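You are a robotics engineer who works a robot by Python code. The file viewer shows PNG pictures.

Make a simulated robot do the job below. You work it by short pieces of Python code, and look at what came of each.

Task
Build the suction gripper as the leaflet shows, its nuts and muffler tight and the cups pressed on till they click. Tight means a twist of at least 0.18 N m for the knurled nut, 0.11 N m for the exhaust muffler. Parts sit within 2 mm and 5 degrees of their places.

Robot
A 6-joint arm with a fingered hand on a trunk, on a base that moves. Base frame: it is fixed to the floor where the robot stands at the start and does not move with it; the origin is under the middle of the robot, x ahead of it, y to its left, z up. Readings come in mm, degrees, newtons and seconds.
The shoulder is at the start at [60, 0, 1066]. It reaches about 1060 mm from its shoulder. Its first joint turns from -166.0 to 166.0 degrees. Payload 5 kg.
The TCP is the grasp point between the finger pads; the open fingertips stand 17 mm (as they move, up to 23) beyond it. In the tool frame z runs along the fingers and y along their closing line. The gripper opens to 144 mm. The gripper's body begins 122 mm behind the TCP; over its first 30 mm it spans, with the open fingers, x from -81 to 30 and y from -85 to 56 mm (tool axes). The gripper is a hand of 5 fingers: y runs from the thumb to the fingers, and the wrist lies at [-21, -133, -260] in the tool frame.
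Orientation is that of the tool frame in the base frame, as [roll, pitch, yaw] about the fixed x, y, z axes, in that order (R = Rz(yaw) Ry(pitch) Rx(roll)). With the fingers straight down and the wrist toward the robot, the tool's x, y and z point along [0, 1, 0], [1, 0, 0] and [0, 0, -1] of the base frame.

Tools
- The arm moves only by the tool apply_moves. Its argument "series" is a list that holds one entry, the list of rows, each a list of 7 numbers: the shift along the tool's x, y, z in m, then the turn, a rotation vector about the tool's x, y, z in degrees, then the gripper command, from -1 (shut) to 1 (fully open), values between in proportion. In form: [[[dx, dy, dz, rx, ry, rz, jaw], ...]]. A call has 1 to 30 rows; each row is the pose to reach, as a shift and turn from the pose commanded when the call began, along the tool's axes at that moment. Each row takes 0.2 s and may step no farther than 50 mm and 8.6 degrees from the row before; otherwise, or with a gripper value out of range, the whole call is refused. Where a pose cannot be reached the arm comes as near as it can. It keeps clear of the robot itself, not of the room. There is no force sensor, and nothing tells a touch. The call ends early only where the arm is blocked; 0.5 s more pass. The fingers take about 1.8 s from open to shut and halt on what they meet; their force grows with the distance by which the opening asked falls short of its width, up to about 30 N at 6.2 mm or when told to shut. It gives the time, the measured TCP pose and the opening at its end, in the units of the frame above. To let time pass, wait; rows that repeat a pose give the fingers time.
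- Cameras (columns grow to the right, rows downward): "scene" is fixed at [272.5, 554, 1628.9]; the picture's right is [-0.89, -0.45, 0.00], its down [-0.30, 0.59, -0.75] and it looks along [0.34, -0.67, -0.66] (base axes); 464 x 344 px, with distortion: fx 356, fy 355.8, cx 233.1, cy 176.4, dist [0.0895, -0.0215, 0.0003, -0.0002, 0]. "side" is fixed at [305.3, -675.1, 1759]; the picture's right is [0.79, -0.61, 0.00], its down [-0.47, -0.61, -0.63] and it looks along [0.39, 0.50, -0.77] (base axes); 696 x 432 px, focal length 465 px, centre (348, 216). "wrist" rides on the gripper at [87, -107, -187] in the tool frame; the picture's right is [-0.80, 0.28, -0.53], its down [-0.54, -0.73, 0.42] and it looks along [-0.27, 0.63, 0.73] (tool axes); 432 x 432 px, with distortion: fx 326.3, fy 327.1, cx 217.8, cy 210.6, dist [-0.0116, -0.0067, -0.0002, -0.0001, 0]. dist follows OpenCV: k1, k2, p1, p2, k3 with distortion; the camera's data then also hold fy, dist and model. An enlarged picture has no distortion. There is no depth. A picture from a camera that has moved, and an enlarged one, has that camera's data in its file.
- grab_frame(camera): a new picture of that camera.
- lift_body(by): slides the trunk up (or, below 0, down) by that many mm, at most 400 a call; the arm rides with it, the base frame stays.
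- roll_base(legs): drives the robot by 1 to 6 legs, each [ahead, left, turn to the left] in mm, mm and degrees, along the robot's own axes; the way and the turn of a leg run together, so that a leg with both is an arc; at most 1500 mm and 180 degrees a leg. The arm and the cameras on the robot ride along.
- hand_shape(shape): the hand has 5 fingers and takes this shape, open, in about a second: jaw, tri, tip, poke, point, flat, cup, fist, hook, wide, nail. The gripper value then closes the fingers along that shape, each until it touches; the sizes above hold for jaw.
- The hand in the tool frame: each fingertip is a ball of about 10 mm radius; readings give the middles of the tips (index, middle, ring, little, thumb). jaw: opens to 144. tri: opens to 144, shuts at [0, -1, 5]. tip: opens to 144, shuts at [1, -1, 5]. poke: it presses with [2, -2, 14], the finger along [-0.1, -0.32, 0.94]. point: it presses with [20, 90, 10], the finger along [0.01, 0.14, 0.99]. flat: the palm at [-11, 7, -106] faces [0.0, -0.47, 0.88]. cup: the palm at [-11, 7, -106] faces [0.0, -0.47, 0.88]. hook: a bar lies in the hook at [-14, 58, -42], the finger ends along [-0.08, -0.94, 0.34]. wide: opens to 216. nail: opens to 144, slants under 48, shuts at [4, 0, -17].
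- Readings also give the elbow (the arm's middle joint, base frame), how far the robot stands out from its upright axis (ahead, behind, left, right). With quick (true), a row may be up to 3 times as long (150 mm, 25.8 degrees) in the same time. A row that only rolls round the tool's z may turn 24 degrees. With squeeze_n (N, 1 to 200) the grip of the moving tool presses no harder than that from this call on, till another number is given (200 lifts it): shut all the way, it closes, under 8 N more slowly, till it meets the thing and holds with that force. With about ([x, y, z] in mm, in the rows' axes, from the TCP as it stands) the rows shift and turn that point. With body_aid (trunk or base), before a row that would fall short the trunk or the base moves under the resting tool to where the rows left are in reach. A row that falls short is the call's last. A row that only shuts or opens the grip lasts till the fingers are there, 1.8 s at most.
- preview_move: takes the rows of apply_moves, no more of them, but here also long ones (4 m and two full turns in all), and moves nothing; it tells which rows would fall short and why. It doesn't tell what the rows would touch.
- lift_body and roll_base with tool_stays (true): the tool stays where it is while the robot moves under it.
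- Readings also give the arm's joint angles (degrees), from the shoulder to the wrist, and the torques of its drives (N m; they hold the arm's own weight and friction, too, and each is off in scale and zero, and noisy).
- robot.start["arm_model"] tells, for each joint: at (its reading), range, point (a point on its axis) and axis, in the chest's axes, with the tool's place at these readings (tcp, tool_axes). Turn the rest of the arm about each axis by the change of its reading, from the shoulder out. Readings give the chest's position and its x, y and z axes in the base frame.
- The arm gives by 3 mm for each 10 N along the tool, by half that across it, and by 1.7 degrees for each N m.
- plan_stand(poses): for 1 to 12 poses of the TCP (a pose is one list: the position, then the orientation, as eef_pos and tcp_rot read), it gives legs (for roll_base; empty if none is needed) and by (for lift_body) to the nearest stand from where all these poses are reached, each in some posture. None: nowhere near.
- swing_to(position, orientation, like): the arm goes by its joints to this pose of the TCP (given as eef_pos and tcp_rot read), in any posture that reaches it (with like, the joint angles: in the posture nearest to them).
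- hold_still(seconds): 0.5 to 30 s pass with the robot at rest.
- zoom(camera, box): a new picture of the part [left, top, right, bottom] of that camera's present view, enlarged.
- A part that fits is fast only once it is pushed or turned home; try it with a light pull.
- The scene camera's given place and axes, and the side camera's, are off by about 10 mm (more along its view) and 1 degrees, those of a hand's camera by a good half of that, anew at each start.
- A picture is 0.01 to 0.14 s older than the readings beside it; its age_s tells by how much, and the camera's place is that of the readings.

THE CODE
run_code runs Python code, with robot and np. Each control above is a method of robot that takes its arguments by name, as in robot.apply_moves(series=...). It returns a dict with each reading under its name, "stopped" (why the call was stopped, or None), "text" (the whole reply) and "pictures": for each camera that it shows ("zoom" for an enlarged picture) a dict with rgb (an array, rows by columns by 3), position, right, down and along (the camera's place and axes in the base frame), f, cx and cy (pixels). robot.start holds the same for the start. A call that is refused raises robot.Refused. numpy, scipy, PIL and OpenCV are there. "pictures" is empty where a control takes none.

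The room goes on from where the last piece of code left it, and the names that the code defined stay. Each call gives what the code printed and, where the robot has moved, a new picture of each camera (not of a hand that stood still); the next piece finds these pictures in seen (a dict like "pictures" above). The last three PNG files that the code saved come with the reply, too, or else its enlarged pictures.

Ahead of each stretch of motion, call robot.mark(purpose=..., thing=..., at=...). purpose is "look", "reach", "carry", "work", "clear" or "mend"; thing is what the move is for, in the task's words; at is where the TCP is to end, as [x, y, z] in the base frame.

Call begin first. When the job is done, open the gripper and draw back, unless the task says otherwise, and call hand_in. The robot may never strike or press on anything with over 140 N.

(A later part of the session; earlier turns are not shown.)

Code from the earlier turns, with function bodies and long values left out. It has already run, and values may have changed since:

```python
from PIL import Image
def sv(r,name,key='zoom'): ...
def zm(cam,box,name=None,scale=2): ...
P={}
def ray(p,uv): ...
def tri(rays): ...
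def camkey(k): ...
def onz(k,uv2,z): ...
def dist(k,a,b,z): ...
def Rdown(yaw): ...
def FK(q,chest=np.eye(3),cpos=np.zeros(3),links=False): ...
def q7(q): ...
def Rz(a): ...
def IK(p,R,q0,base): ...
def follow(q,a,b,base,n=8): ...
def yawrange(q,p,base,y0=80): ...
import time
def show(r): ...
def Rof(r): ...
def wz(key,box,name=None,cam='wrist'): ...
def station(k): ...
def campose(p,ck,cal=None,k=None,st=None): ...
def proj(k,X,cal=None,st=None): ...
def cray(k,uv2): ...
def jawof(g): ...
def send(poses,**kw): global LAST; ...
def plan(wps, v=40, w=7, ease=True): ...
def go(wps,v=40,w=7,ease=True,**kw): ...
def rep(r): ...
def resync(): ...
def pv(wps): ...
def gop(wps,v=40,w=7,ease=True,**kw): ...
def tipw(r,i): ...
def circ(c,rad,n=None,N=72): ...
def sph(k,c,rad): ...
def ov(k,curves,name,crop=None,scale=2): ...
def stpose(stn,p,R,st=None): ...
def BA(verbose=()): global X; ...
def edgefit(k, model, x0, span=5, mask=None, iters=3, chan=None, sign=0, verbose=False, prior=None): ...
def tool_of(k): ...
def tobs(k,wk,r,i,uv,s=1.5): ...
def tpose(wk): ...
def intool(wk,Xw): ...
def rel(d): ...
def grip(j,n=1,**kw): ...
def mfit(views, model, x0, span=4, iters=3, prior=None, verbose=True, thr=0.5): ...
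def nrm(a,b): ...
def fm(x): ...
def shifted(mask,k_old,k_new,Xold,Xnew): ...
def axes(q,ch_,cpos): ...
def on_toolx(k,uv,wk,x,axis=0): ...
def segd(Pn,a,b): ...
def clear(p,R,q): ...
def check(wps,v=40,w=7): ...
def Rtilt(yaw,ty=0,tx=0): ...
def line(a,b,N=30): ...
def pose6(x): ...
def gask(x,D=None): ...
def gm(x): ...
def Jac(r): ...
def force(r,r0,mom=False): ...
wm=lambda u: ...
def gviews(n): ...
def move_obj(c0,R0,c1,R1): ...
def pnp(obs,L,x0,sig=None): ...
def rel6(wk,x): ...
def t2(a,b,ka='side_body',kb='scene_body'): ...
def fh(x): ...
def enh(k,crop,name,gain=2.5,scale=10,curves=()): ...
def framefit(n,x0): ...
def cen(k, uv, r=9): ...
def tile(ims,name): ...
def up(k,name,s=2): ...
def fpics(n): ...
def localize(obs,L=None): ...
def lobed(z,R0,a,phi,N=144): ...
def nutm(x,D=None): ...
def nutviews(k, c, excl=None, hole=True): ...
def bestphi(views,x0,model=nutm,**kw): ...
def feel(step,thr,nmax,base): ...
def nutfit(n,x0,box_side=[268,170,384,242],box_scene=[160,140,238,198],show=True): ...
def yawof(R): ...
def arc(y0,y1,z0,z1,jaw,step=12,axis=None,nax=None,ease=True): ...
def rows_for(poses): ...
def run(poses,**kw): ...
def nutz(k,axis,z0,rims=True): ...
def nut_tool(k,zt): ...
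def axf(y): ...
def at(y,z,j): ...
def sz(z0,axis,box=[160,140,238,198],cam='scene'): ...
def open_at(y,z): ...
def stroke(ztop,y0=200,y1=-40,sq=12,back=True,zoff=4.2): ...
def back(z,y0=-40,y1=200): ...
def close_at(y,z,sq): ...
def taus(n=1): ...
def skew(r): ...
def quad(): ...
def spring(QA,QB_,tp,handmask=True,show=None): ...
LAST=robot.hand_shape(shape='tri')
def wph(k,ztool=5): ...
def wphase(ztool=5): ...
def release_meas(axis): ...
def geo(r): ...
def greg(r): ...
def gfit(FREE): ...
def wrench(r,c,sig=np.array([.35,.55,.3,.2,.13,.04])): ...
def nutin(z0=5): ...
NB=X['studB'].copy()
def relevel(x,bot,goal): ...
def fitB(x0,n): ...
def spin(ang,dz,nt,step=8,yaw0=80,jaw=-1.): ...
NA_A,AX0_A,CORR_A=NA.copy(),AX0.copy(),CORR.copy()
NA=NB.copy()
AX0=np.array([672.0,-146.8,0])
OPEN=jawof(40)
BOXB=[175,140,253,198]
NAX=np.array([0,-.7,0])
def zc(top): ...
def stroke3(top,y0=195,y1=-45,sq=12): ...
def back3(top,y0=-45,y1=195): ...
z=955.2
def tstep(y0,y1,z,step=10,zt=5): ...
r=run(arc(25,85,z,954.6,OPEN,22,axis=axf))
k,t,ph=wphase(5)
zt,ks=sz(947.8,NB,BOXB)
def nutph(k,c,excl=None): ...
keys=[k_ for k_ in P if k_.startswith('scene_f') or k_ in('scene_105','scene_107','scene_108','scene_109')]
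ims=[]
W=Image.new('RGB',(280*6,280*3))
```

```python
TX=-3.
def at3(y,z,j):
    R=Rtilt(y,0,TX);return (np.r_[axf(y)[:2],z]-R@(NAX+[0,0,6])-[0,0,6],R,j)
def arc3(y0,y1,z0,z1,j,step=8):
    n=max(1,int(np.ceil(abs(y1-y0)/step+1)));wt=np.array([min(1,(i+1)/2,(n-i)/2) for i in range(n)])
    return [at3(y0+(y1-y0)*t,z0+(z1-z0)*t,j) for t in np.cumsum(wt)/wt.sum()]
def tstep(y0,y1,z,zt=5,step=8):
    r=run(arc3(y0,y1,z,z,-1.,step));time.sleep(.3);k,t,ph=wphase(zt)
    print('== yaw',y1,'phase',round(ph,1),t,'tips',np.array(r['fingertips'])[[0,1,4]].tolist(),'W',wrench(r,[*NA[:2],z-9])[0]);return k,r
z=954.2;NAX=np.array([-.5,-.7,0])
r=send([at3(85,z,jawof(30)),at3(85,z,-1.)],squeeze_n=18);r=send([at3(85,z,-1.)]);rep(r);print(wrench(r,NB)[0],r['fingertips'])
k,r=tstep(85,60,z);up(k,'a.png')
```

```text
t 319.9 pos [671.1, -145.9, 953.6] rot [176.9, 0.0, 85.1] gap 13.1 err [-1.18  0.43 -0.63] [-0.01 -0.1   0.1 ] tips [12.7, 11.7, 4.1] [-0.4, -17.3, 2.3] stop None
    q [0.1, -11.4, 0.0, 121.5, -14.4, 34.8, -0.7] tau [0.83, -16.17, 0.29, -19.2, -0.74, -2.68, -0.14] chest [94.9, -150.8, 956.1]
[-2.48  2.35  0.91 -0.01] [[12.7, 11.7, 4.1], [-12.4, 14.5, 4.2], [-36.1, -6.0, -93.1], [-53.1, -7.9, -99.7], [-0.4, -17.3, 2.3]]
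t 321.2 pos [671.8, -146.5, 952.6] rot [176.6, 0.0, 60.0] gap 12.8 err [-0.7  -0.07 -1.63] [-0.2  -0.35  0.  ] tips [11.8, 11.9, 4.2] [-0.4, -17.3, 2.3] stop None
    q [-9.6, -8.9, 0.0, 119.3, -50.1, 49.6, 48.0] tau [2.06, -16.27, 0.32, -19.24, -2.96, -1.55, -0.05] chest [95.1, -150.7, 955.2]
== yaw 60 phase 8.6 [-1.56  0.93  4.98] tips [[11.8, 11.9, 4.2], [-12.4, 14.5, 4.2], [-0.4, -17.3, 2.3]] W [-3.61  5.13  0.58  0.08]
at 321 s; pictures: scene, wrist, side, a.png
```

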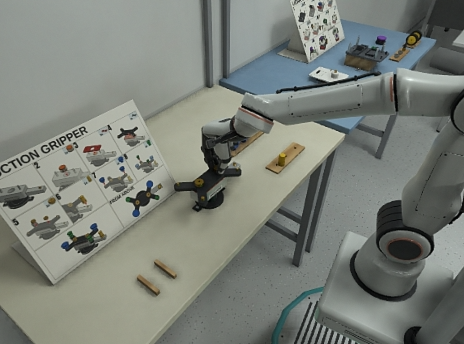

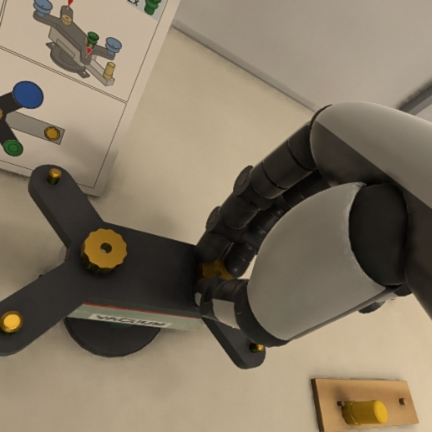

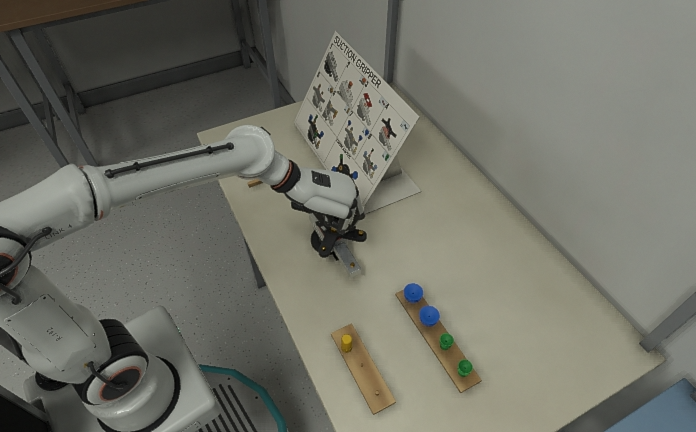

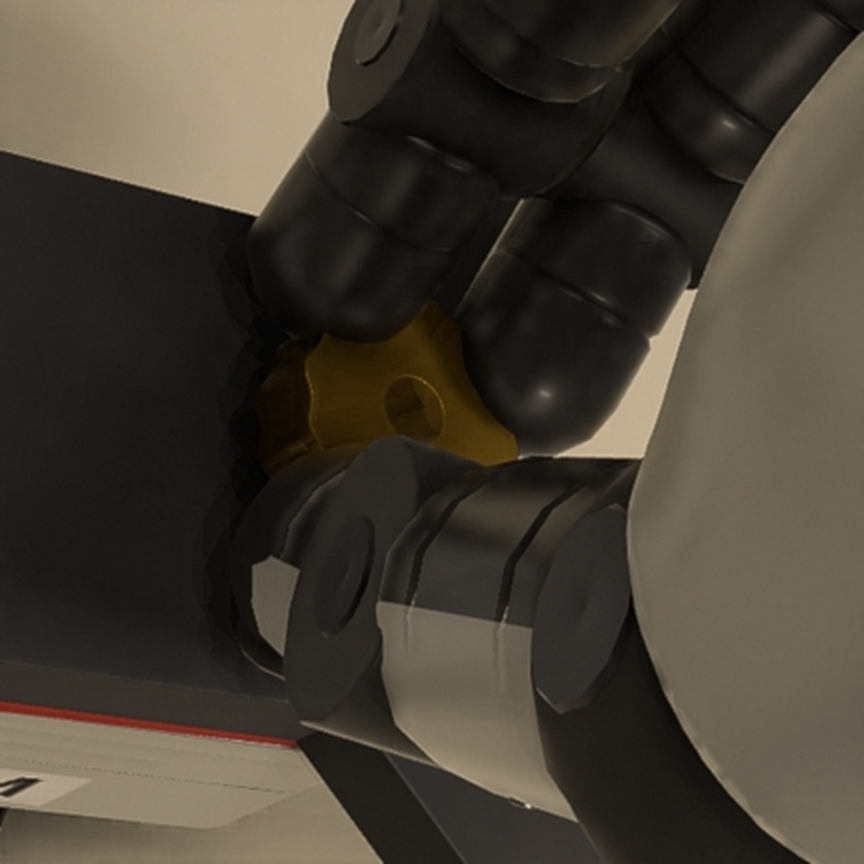

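```python
AX0=AX0+[-1.0,1.2,0]
k,r=tstep(60,35,z);up(k,'a.png')
if np.array(r['fingertips'])[4,1]<-14.5:
    k,r=tstep(35,15,z);up(k,'b.png')
```

```text
t 322.6 pos [671.7, -144.9, 953.6] rot [176.6, -0.2, 35.1] gap 12.7 err [ 0.02  0.44 -0.63] [-0.21 -0.39  0.1 ] tips [12.8, 12.6, 4.1] [-1.9, -17.5, 2.2] stop None
    q [-16.0, -1.5, 0.0, 111.7, -64.0, 73.1, 68.7] tau [0.78, -19.36, 0.65, -15.74, -2.65, 0.17, -0.26] chest [96.7, -150.6, 955.9]
== yaw 35 phase 19.9 [-1.52  1.68  4.98] tips [[12.8, 12.6, 4.1], [-12.1, 16.0, 5.6], [-1.9, -17.5, 2.2]] W [3.47 2.56 0.11 0.02]
t 323.8 pos [672.2, -144.1, 953.5] rot [176.9, -0.1, 15.2] gap 12.6 err [ 0.45  1.33 -0.73] [-0.07 -0.12  0.2 ] tips [13.4, 11.3, 4.4] [-1.9, -17.5, 2.2] stop None
    q [-17.8, 6.3, 0.0, 102.7, -68.6, 91.7, 77.0] tau [0.89, -21.47, 0.46, -14.98, -2.38, 0.5, -0.08] chest [96.7, -150.7, 955.9]
== yaw 15 phase 4.1 [-1.54  1.51  5.  ] tips [[13.4, 11.3, 4.4], [-12.1, 16.0, 5.6], [-1.9, -17.5, 2.2]] W [3.11 1.86 0.84 0.2 ]
at 324 s; pictures: scene, wrist, side, a.png, b.png
```

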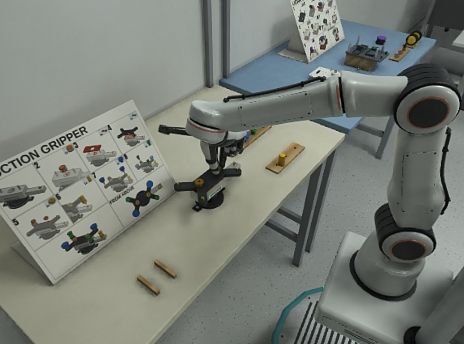

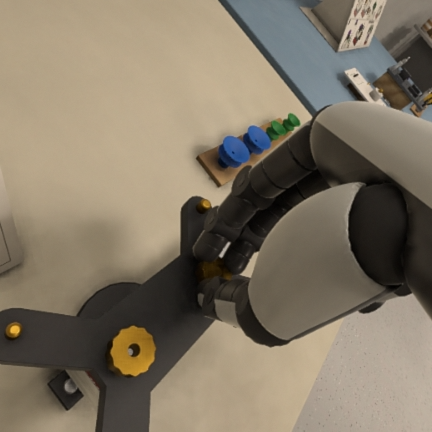

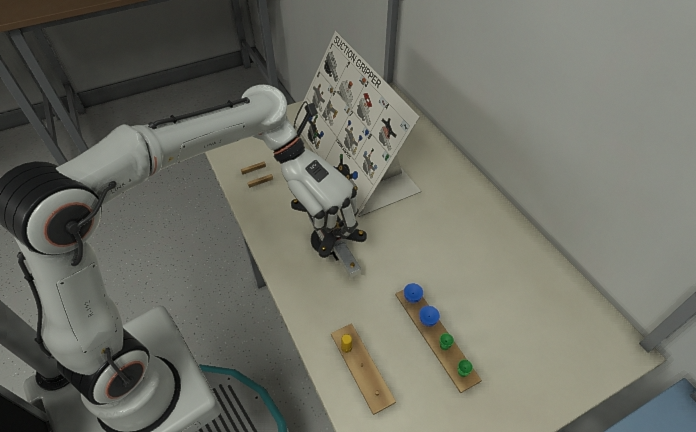

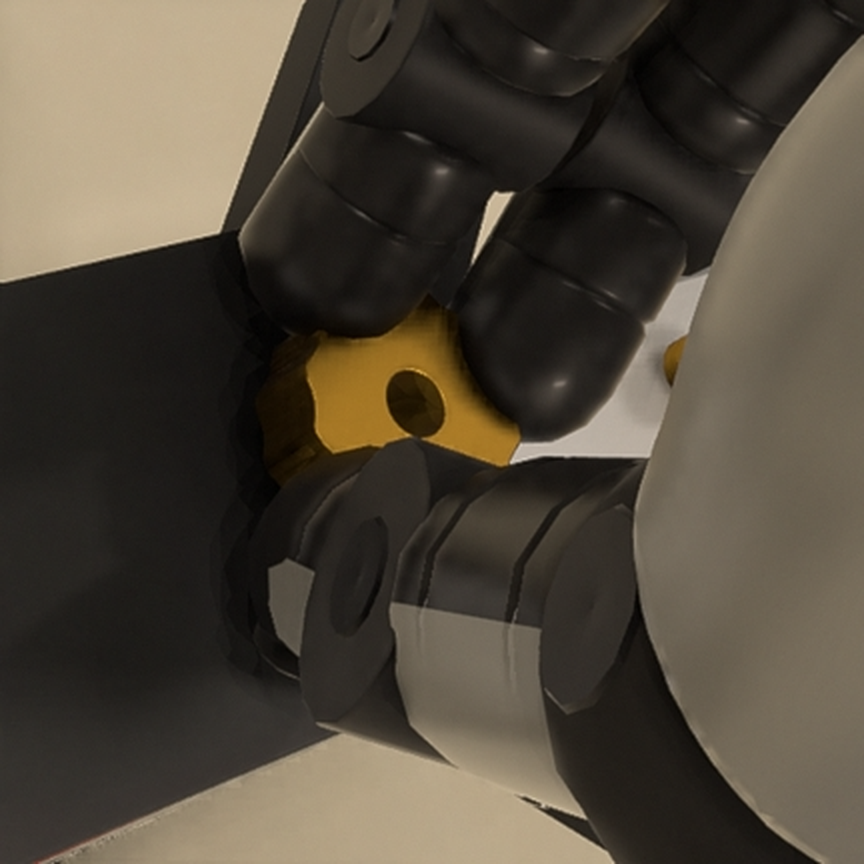

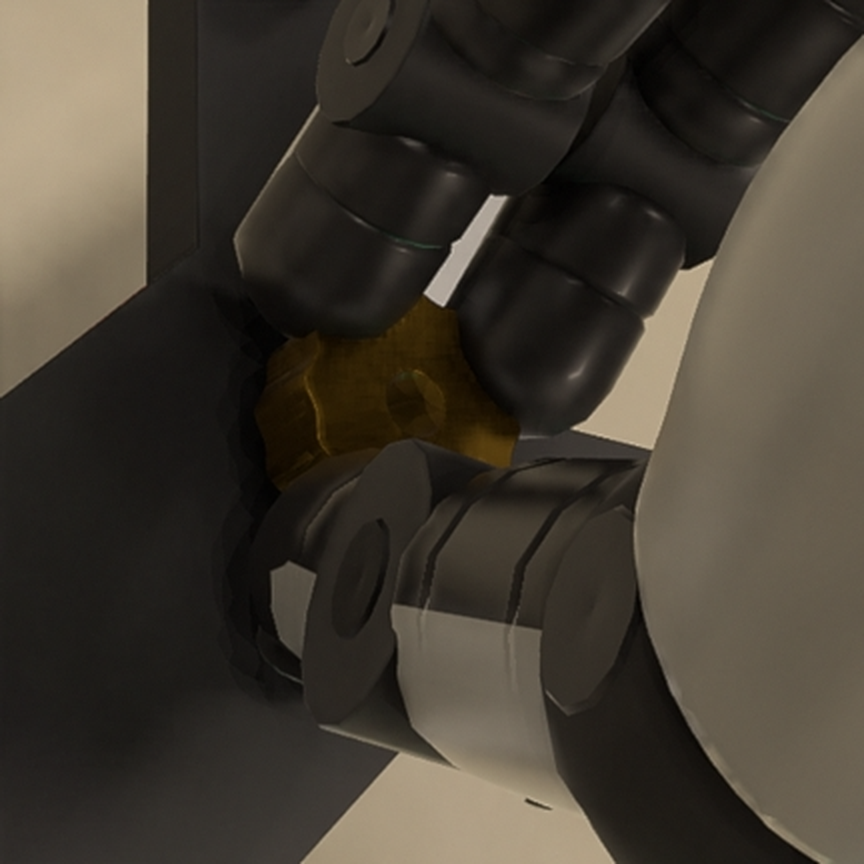

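```python
k,r=tstep(15,0,z);up(k,'a.png');r0_=r
```

```text
t 324.9 pos [671.8, -144.4, 952.3] rot [176.6, 0.1, 0.2] gap 12.0 err [ 0.05  1.07 -1.93] [-0.4  0.1  0.2] tips [12.7, 13.1, 5.2] [-1.9, -15.0, 3.1] stop None
    q [-17.8, 12.6, 0.0, 95.1, -71.7, 105.8, 80.9] tau [1.43, -24.2, 0.33, -16.06, -3.63, -1.02, 0.24] chest [96.2, -150.5, 955.8]
== yaw 0 phase 2.5 [0.78 2.37 4.97] tips [[12.7, 13.1, 5.2], [-13.1, 12.4, 3.4], [-1.9, -15.0, 3.1]] W [-3.27  3.47  0.88  0.08]
at 325 s; pictures: scene, wrist, side, a.png
```

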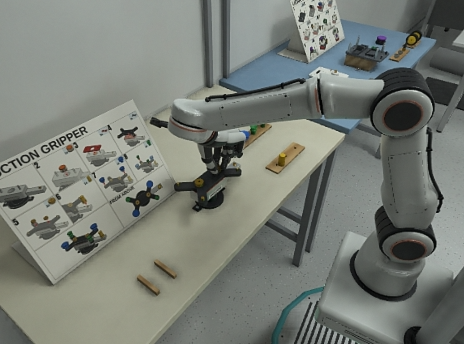

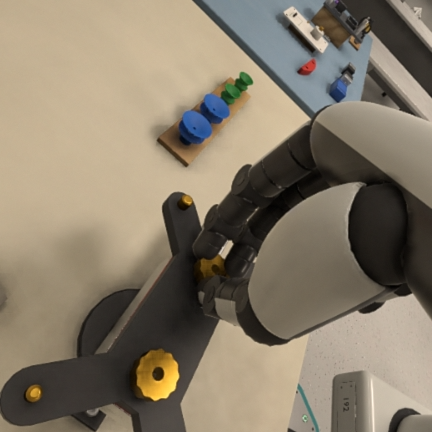

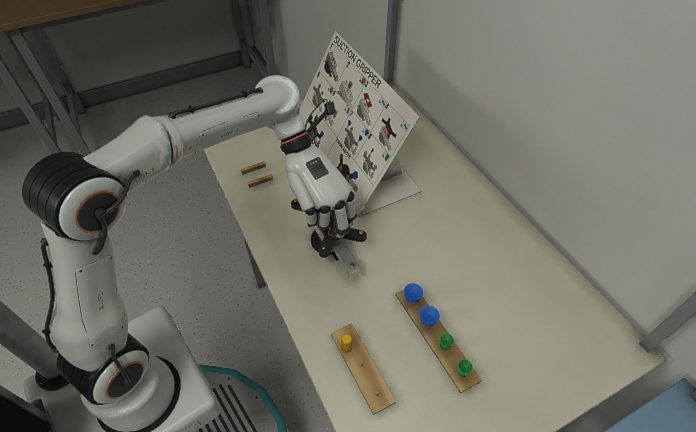

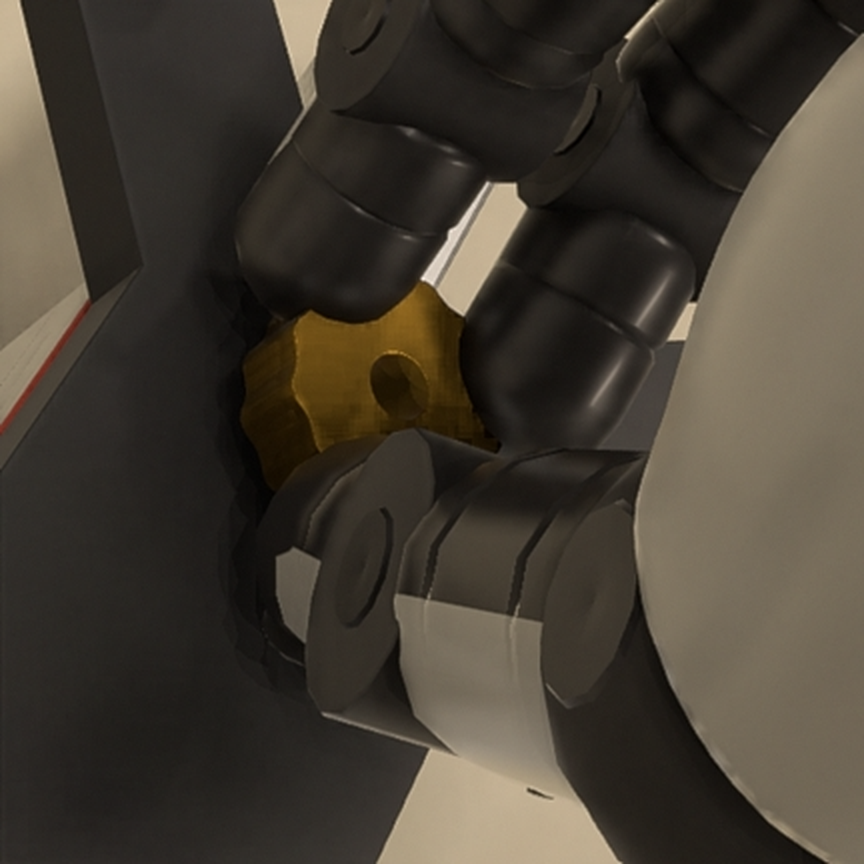

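```python
AX0=np.array([671.8,-146.3,0]);NAX=np.array([-.7,-.7,0]);HALF=jawof(27)
r=send([at3(0,z+.3,HALF)]);time.sleep(.3)
r=run(arc3(0,55,z+.3,z-.6,HALF));time.sleep(.6)
k,t,ph=wphase(5);print(t,ph,wrench(r,NB)[0]);z=z-.6
for i in range(4):
    if wrench(LAST,NB)[0][2]>2: break
    z-=1;r=send([at3(55,z,HALF)]);print(z,r['eef_pos'],wrench(r,NB)[0])
time.sleep(.5);k,t,ph=wphase(4);print(t,ph,r['fingertips']);up(k,'a.png');zt,ks=sz(947.8,NB,BOXB);up(ks,'b.png');print(zt,nutph(ks,np.r_[NA_A[:2],947.9]))
P['side_111']=zm('side',[282,190,398,262],'c.png')
```

```text
t 328.1 pos [671.6, -144.6, 952.5] rot [177.1, 0.1, 54.8] gap 26.9 err [-0.86  1.19 -1.13] [-0.02  0.14 -0.2 ] tips [12.2, 24.8, 5.9] [0.1, -25.1, 3.9] stop None
    q [-11.3, -7.4, 0.0, 117.6, -53.8, 54.9, 53.1] tau [0.19, -15.63, 0.49, -15.99, -1.74, -1.13, -0.1] chest [96.3, -151.3, 953.7]
[-1.18  0.92  5.01] 2.7275315809909744 [-1.29  1.09  4.68 -0.03]
[-0.75  0.37  4.  ] 2.8873796085436254 [[12.2, 24.8, 5.9], [-11.7, 24.3, 5.3], [-34.7, -9.7, -78.3], [-51.0, -12.1, -87.9], [0.1, -25.1, 3.9]]
948.1199767459525 [685.62 -68.21 947.85  15.7 ]
at 333 s; pictures: scene, wrist, side, a.png, b.png, c.png
```

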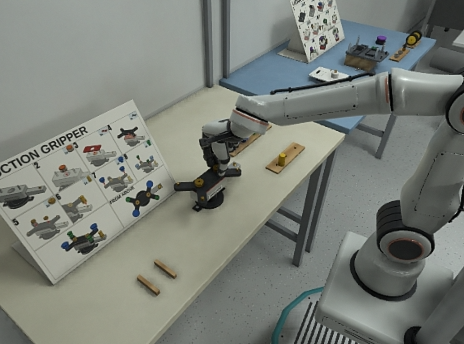

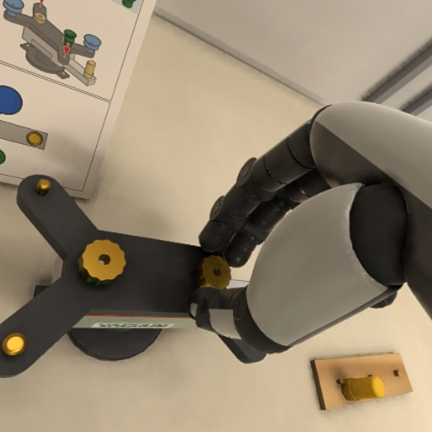

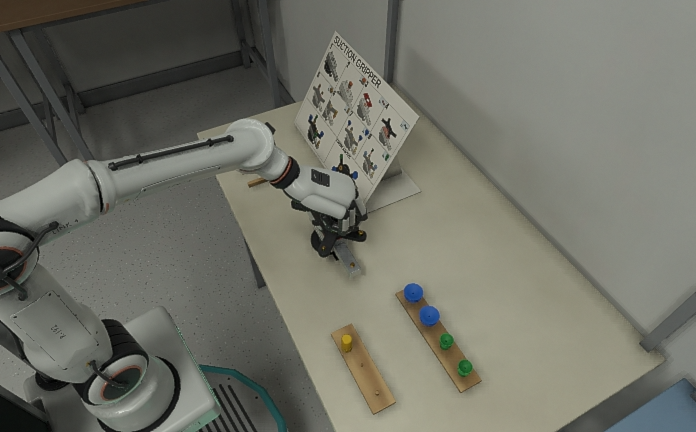

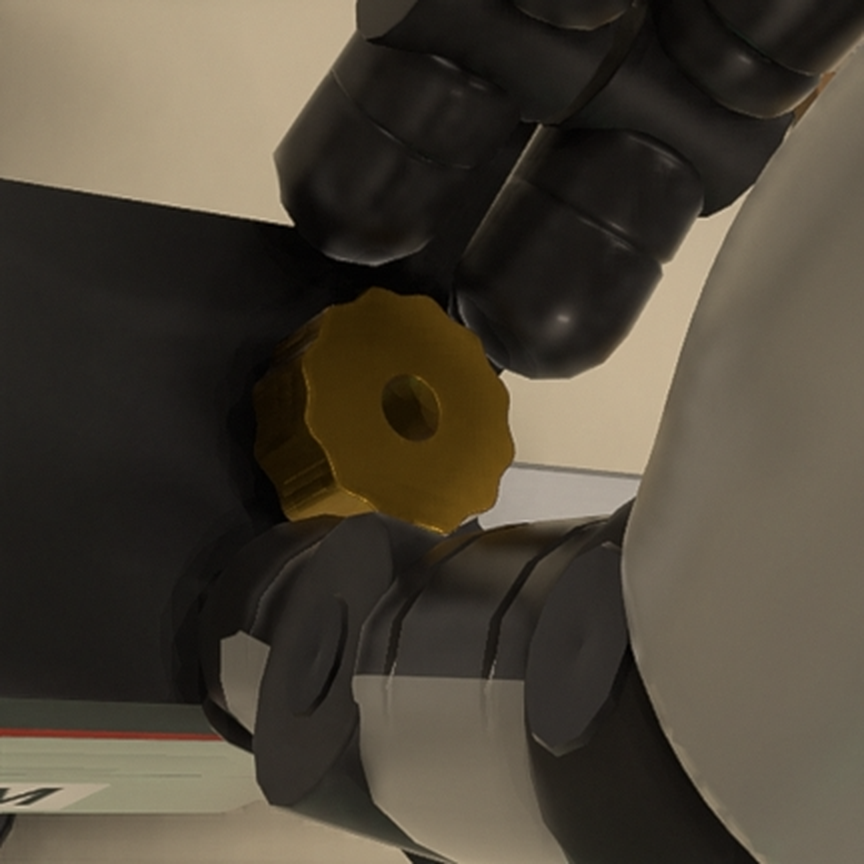

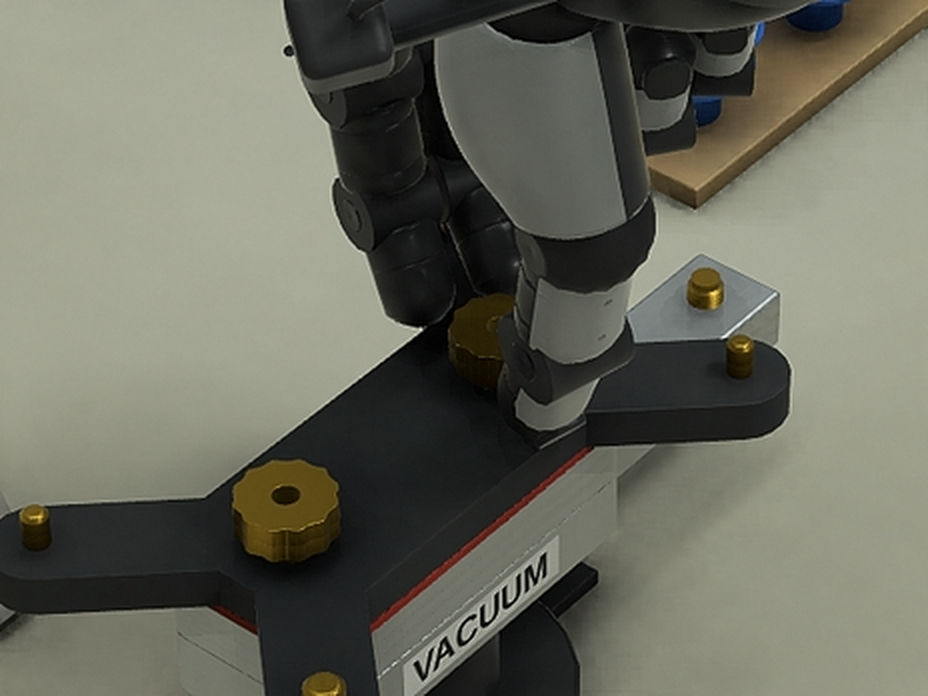

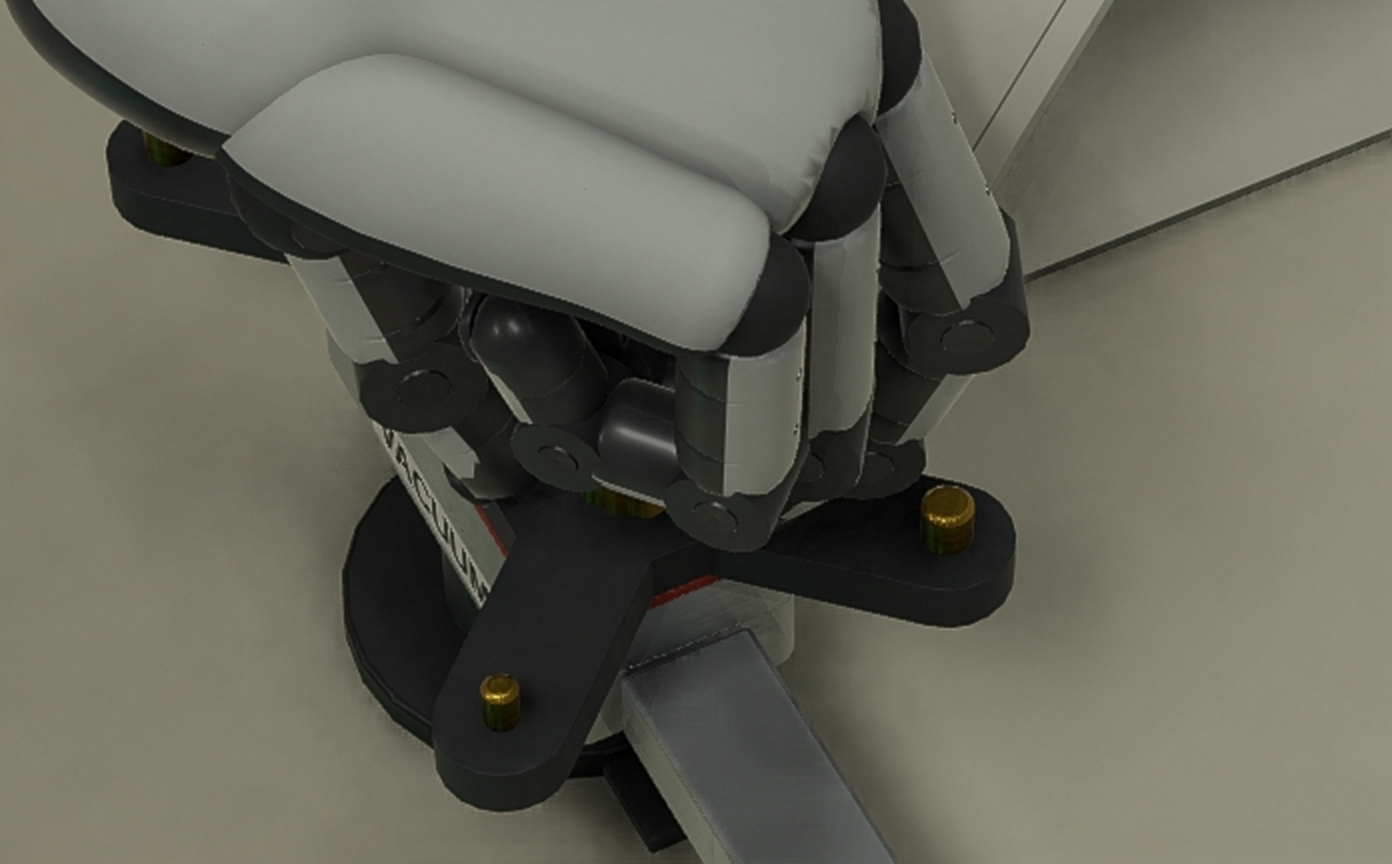

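```python
ks_last=ks
def nutfree(k,c,excl=None):
    vs=nutviews(k,c,excl);x0=bestphi(vs,[*c,0,0,0])
    return mfit(vs,nutm,x0,span=3,thr=.2,iters=4,prior=lambda x:np.r_[(x[2]-c[2])*100,x[3:5]*.05],verbose=False)
ims=[]
for k_ in ['scene_107','scene_f124','scene_f132',ks_last]:
    print(k_,nutfree(k_,np.r_[NA_A[:2],948.0]))
    u=proj(k_,np.r_[NA_A[:2],948.0]);ims.append(Image.fromarray(P[k_]['rgb']).crop((int(u[0])-35,int(u[1])-25,int(u[0])+35,int(u[1])+45)).resize((420,420),Image.LANCZOS))
W=Image.new('RGB',(420*4,420))
for i,im in enumerate(ims): W.paste(im,(420*i,0))
W.save('a.png')
wz('w140_a',[60,215,150,305],'b.png')
print(nutfree('w140_a',onz('w140_a',(430,420),948.)))
```

```text
scene_107 [685.58 -68.22 948.    -0.43  -0.19   7.93]
scene_f124 [685.57 -68.23 948.    -0.35  -0.33   8.26]
scene_f132 [685.58 -68.22 948.    -0.35  -0.42  12.78]
scene_f139 [685.48 -68.07 948.    -0.35  -0.37  15.72]
[685.88 -69.75 948.     1.64  -1.77  16.44]
at 337 s; pictures: a.png, b.png
```

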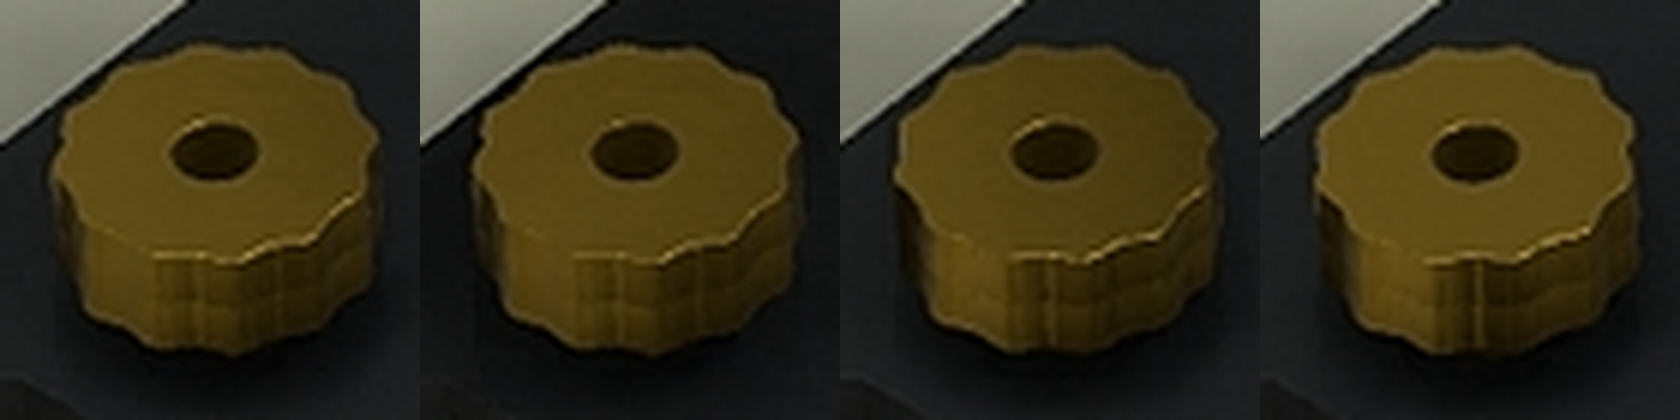

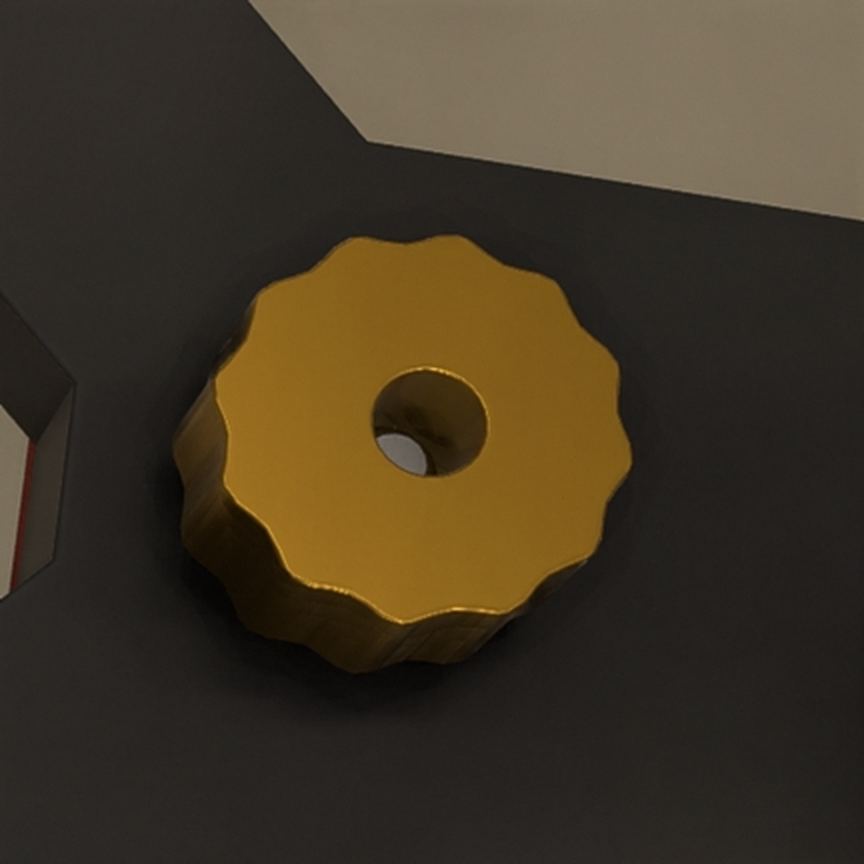

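```python
r=send([at3(55,z,-1.)],squeeze_n=20);r=send([at3(55,z,-1.)]);print(wrench(r,NB)[0],np.array(r['fingertips'])[[0,1,4]].tolist())
k,r=tstep(55,35,z,4);up(k,'a.png')
```

```text
[-7.97  2.25  3.59  0.03] [[14.1, 13.6, 5.5], [-14.3, 12.6, 5.3], [1.3, -14.1, 3.6]]
t 343.4 pos [667.5, -145.4, 953.0] rot [177.0, 0.2, 34.6] gap 6.0 err [-5.15  0.53 -0.63] [-0.11  0.16 -0.4 ] tips [13.3, 14.8, 6.5] [-3.6, -12.9, 2.9] stop None
    q [-15.9, -1.4, 0.0, 111.6, -63.7, 73.8, 68.4] tau [0.74, -18.51, 0.33, -18.89, -3.59, -2.06, 0.27] chest [94.9, -150.9, 956.1]
== yaw 35 phase 5.6 [2.12 2.96 4.01] tips [[13.3, 14.8, 6.5], [-13.3, 8.5, 4.3], [-3.6, -12.9, 2.9]] W [-7.5   2.47  1.73 -0.03]
at 343 s; pictures: scene, wrist, side, a.png
```

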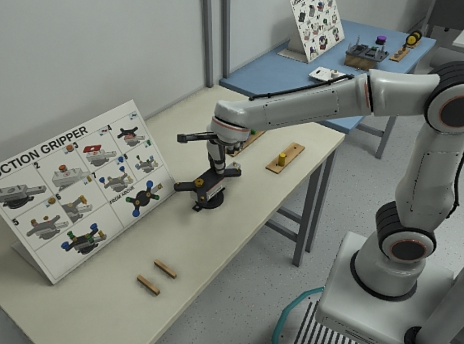

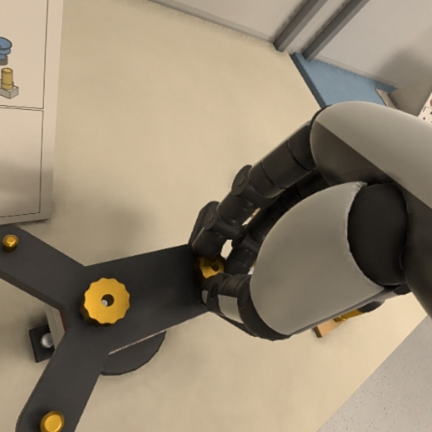

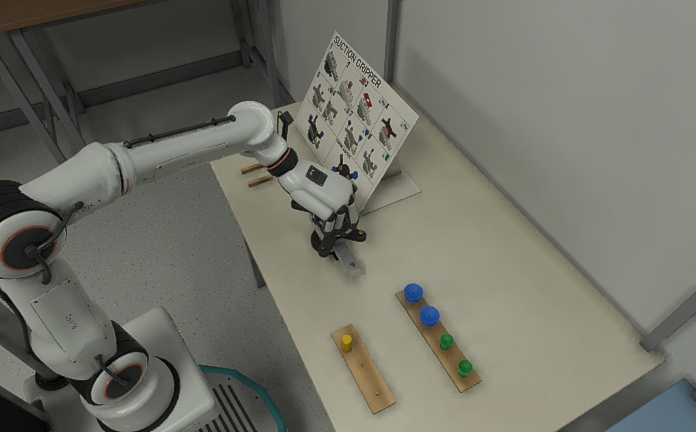

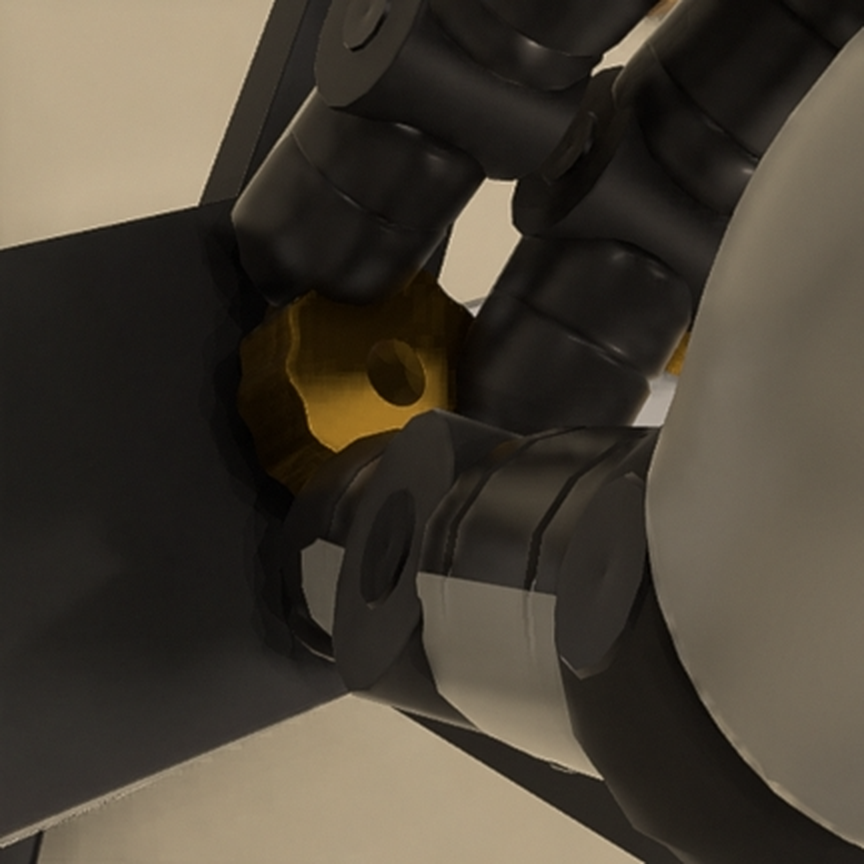

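```python
r=send([at3(35,954.6,HALF)]);time.sleep(.3);k,t,ph=wphase(5);print(t,ph)
y0=(ph-15)%30+30;y0=y0+30 if y0<45 else y0;print(y0)
TX=0.;NAX=np.array([0,-.3,0]);z=954.8
r=run(arc3(35,y0,955.6,955.4,HALF)+[at3(y0,z,HALF)]);time.sleep(.6);k,t,ph=wphase(5);print(t,ph,wrench(r,NB)[0])
r=send([at3(y0,z,-1.)],squeeze_n=13);r=send([at3(y0,z,-1.)]);time.sleep(.3);k,t,ph=wphase(5);print(t,ph,wrench(r,NB)[0],np.array(r['fingertips'])[[0,1,4]].tolist());up(k,'a.png')
```

```text
[-2.36  1.17  5.  ] 6.944462166427351
51.94446216642735
t 347.0 pos [671.0, -147.6, 954.4] rot [-179.9, 0.2, 51.7] gap 25.7 err [-0.99 -1.29 -0.4 ] [-0.1   0.2  -0.24] tips [13.2, 23.9, 5.7] [-0.4, -25.4, 5.0] stop None
    q [-10.5, -5.5, 0.0, 114.6, -51.6, 59.0, 50.8] tau [-0.85, -19.1, 0.48, -17.7, -1.95, -1.28, 0.0] chest [95.9, -150.8, 955.6]
[-0.67  0.31  5.  ] 6.920665328842712 [ 0.13 -0.45 -0.06  0.03]
[-0.79  1.11  5.  ] 6.765898556138472 [ 0.4   0.91 -0.72  0.01] [[13.2, 15.4, 6.1], [-12.3, 17.1, 5.4], [0.3, -18.5, 4.4]]
at 349 s; pictures: scene, wrist, side, a.png
```

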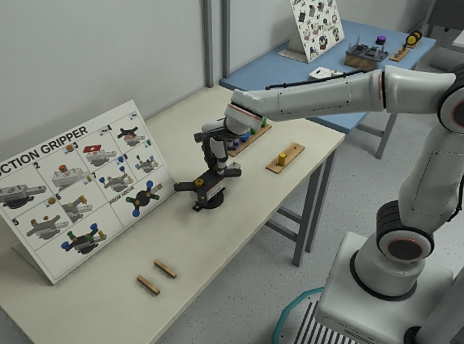

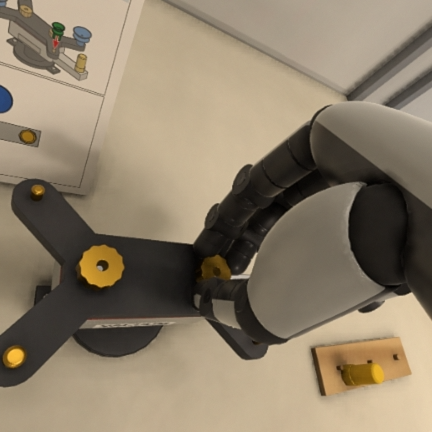

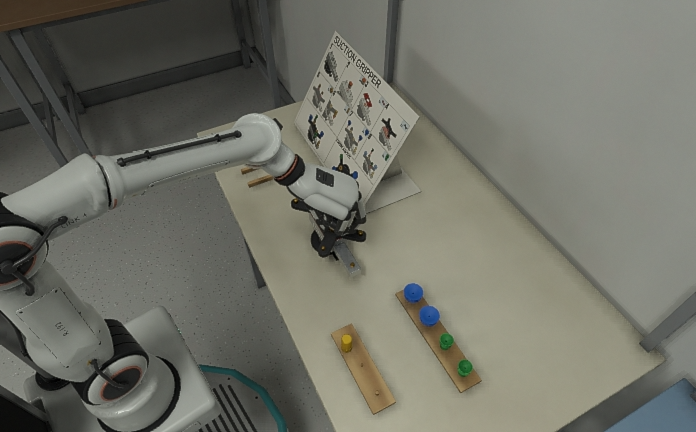

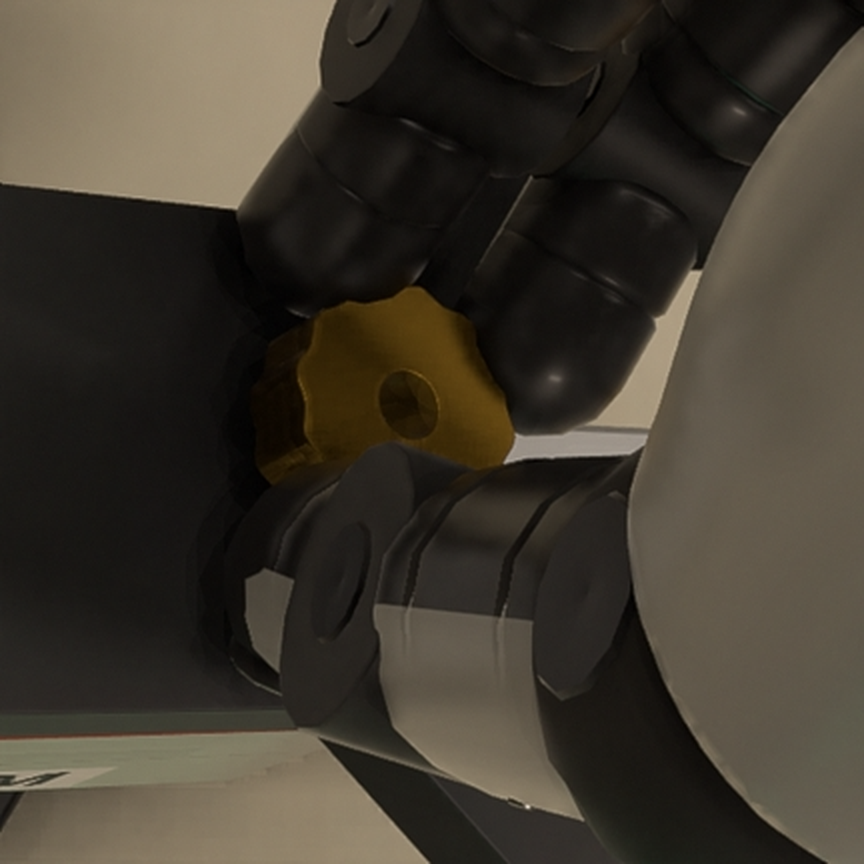

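```python
k,r=tstep(y0,40,z);up(k,'a.png')
k,r=tstep(40,28,z);up(k,'b.png')
```

```text
t 350.2 pos [672.8, -146.8, 952.4] rot [179.9, -0.1, 40.3] gap 12.1 err [ 0.78 -0.53 -2.4 ] [-0.01 -0.14  0.3 ] tips [12.7, 15.5, 6.5] [-2.9, -19.3, 4.1] stop None
    q [-13.1, -2.7, 0.0, 111.8, -57.6, 68.2, 61.1] tau [0.86, -20.71, 0.52, -18.63, -3.11, -1.02, 0.06] chest [96.0, -150.5, 955.6]
== yaw 40 phase 6.4 [-0.88  0.72  5.  ] tips [[12.7, 15.5, 6.5], [-12.3, 17.1, 5.4], [-2.9, -19.3, 4.1]] W [-0.62  2.56 -2.42  0.13]
t 351.1 pos [672.8, -146.4, 952.3] rot [179.7, -0.1, 28.0] gap 12.0 err [ 0.77 -0.17 -2.5 ] [-0.22 -0.23 -0.  ] tips [13.2, 14.7, 5.6] [-4.5, -17.5, 4.3] stop None
    q [-15.1, 1.3, 0.0, 107.6, -62.2, 79.0, 69.0] tau [0.88, -21.08, 0.63, -17.96, -3.2, -0.7, 0.09] chest [96.0, -150.5, 955.7]
== yaw 28 phase 1.7 [-0.97  1.14  5.  ] tips [[13.2, 14.7, 5.6], [-12.3, 17.1, 5.4], [-4.5, -17.5, 4.3]] W [-0.7   2.36 -1.69  0.14]
at 351 s; pictures: scene, wrist, side, a.png, b.png
```

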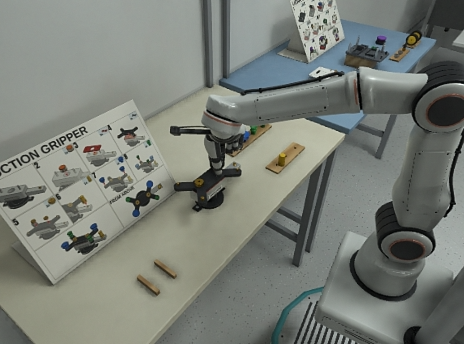

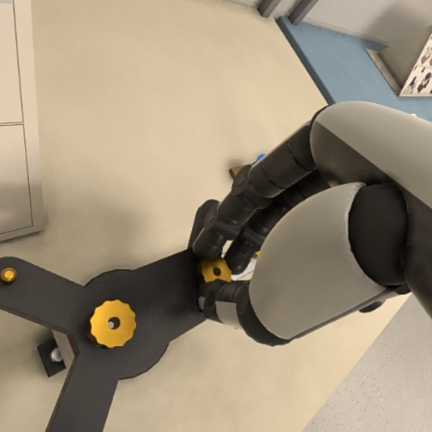

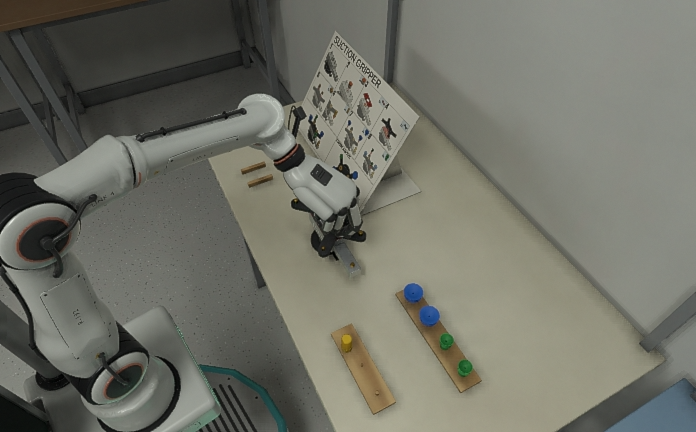

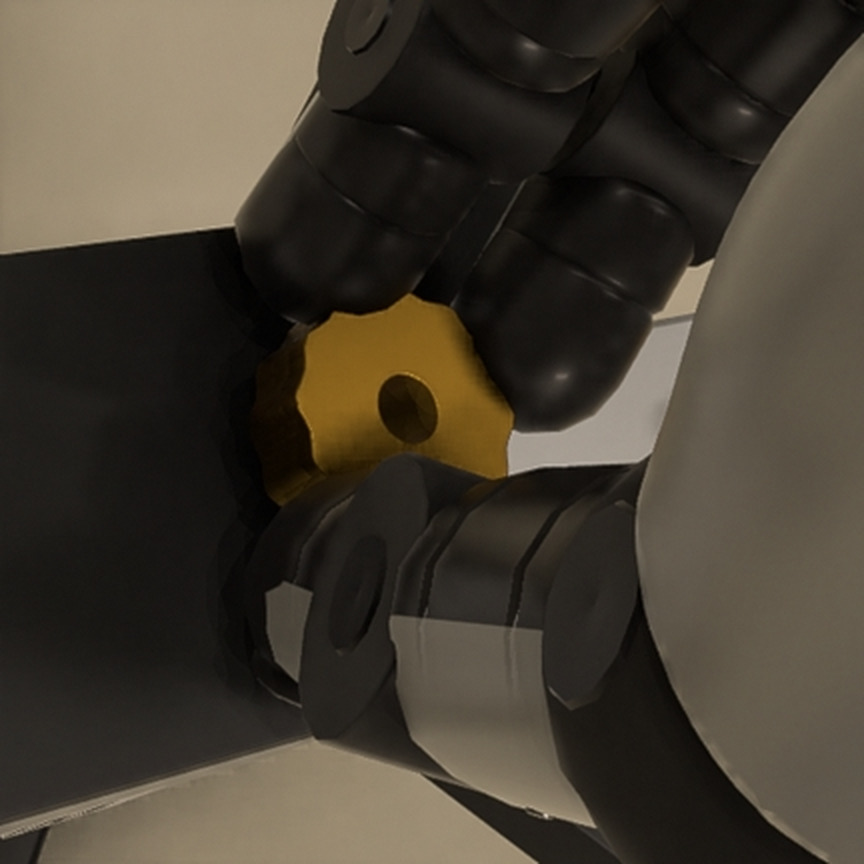

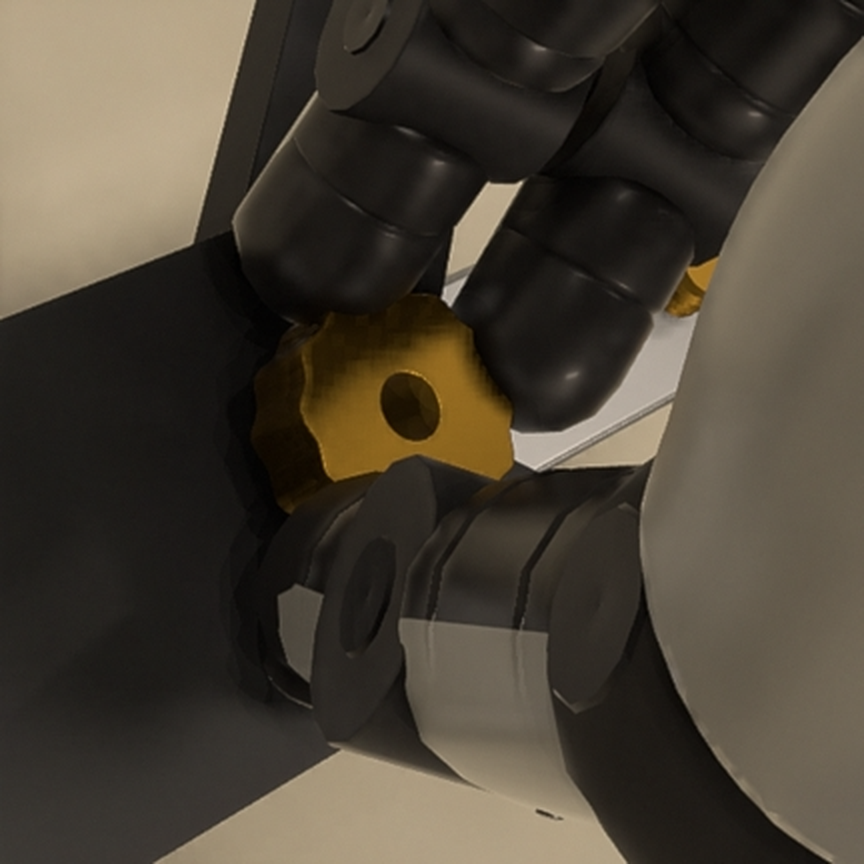

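```python
r=send([at3(28,z,-1.)],squeeze_n=18);k,t,ph=wphase(5);print(t,ph,wrench(r,NB)[0],np.array(r['fingertips'])[[0,1,4]].tolist())
k,r=tstep(28,16,z);up(k,'a.png')
```

```text
[-0.78  1.31  5.  ] 0.9083963391679148 [-1.86  2.34 -0.93  0.21] [[13.2, 14.7, 5.6], [-12.0, 17.5, 5.1], [-3.3, -18.3, 4.4]]
t 352.6 pos [672.6, -146.7, 952.1] rot [179.7, -0.2, 16.6] gap 12.2 err [ 0.56 -0.52 -2.7 ] [-0.23 -0.28  0.6 ] tips [13.0, 14.5, 5.0] [-3.3, -18.3, 4.4] stop None
    q [-16.1, 5.3, 0.0, 103.0, -65.1, 89.0, 74.6] tau [1.35, -22.66, 0.12, -17.21, -3.64, -0.7, 0.28] chest [96.0, -150.4, 955.6]
== yaw 16 phase 20.1 [-0.6   1.08  5.  ] tips [[13.0, 14.5, 5.0], [-11.9, 15.8, 5.5], [-3.3, -18.3, 4.4]] W [-1.86  3.31 -1.11  0.26]
at 353 s; pictures: scene, wrist, side, a.png
```

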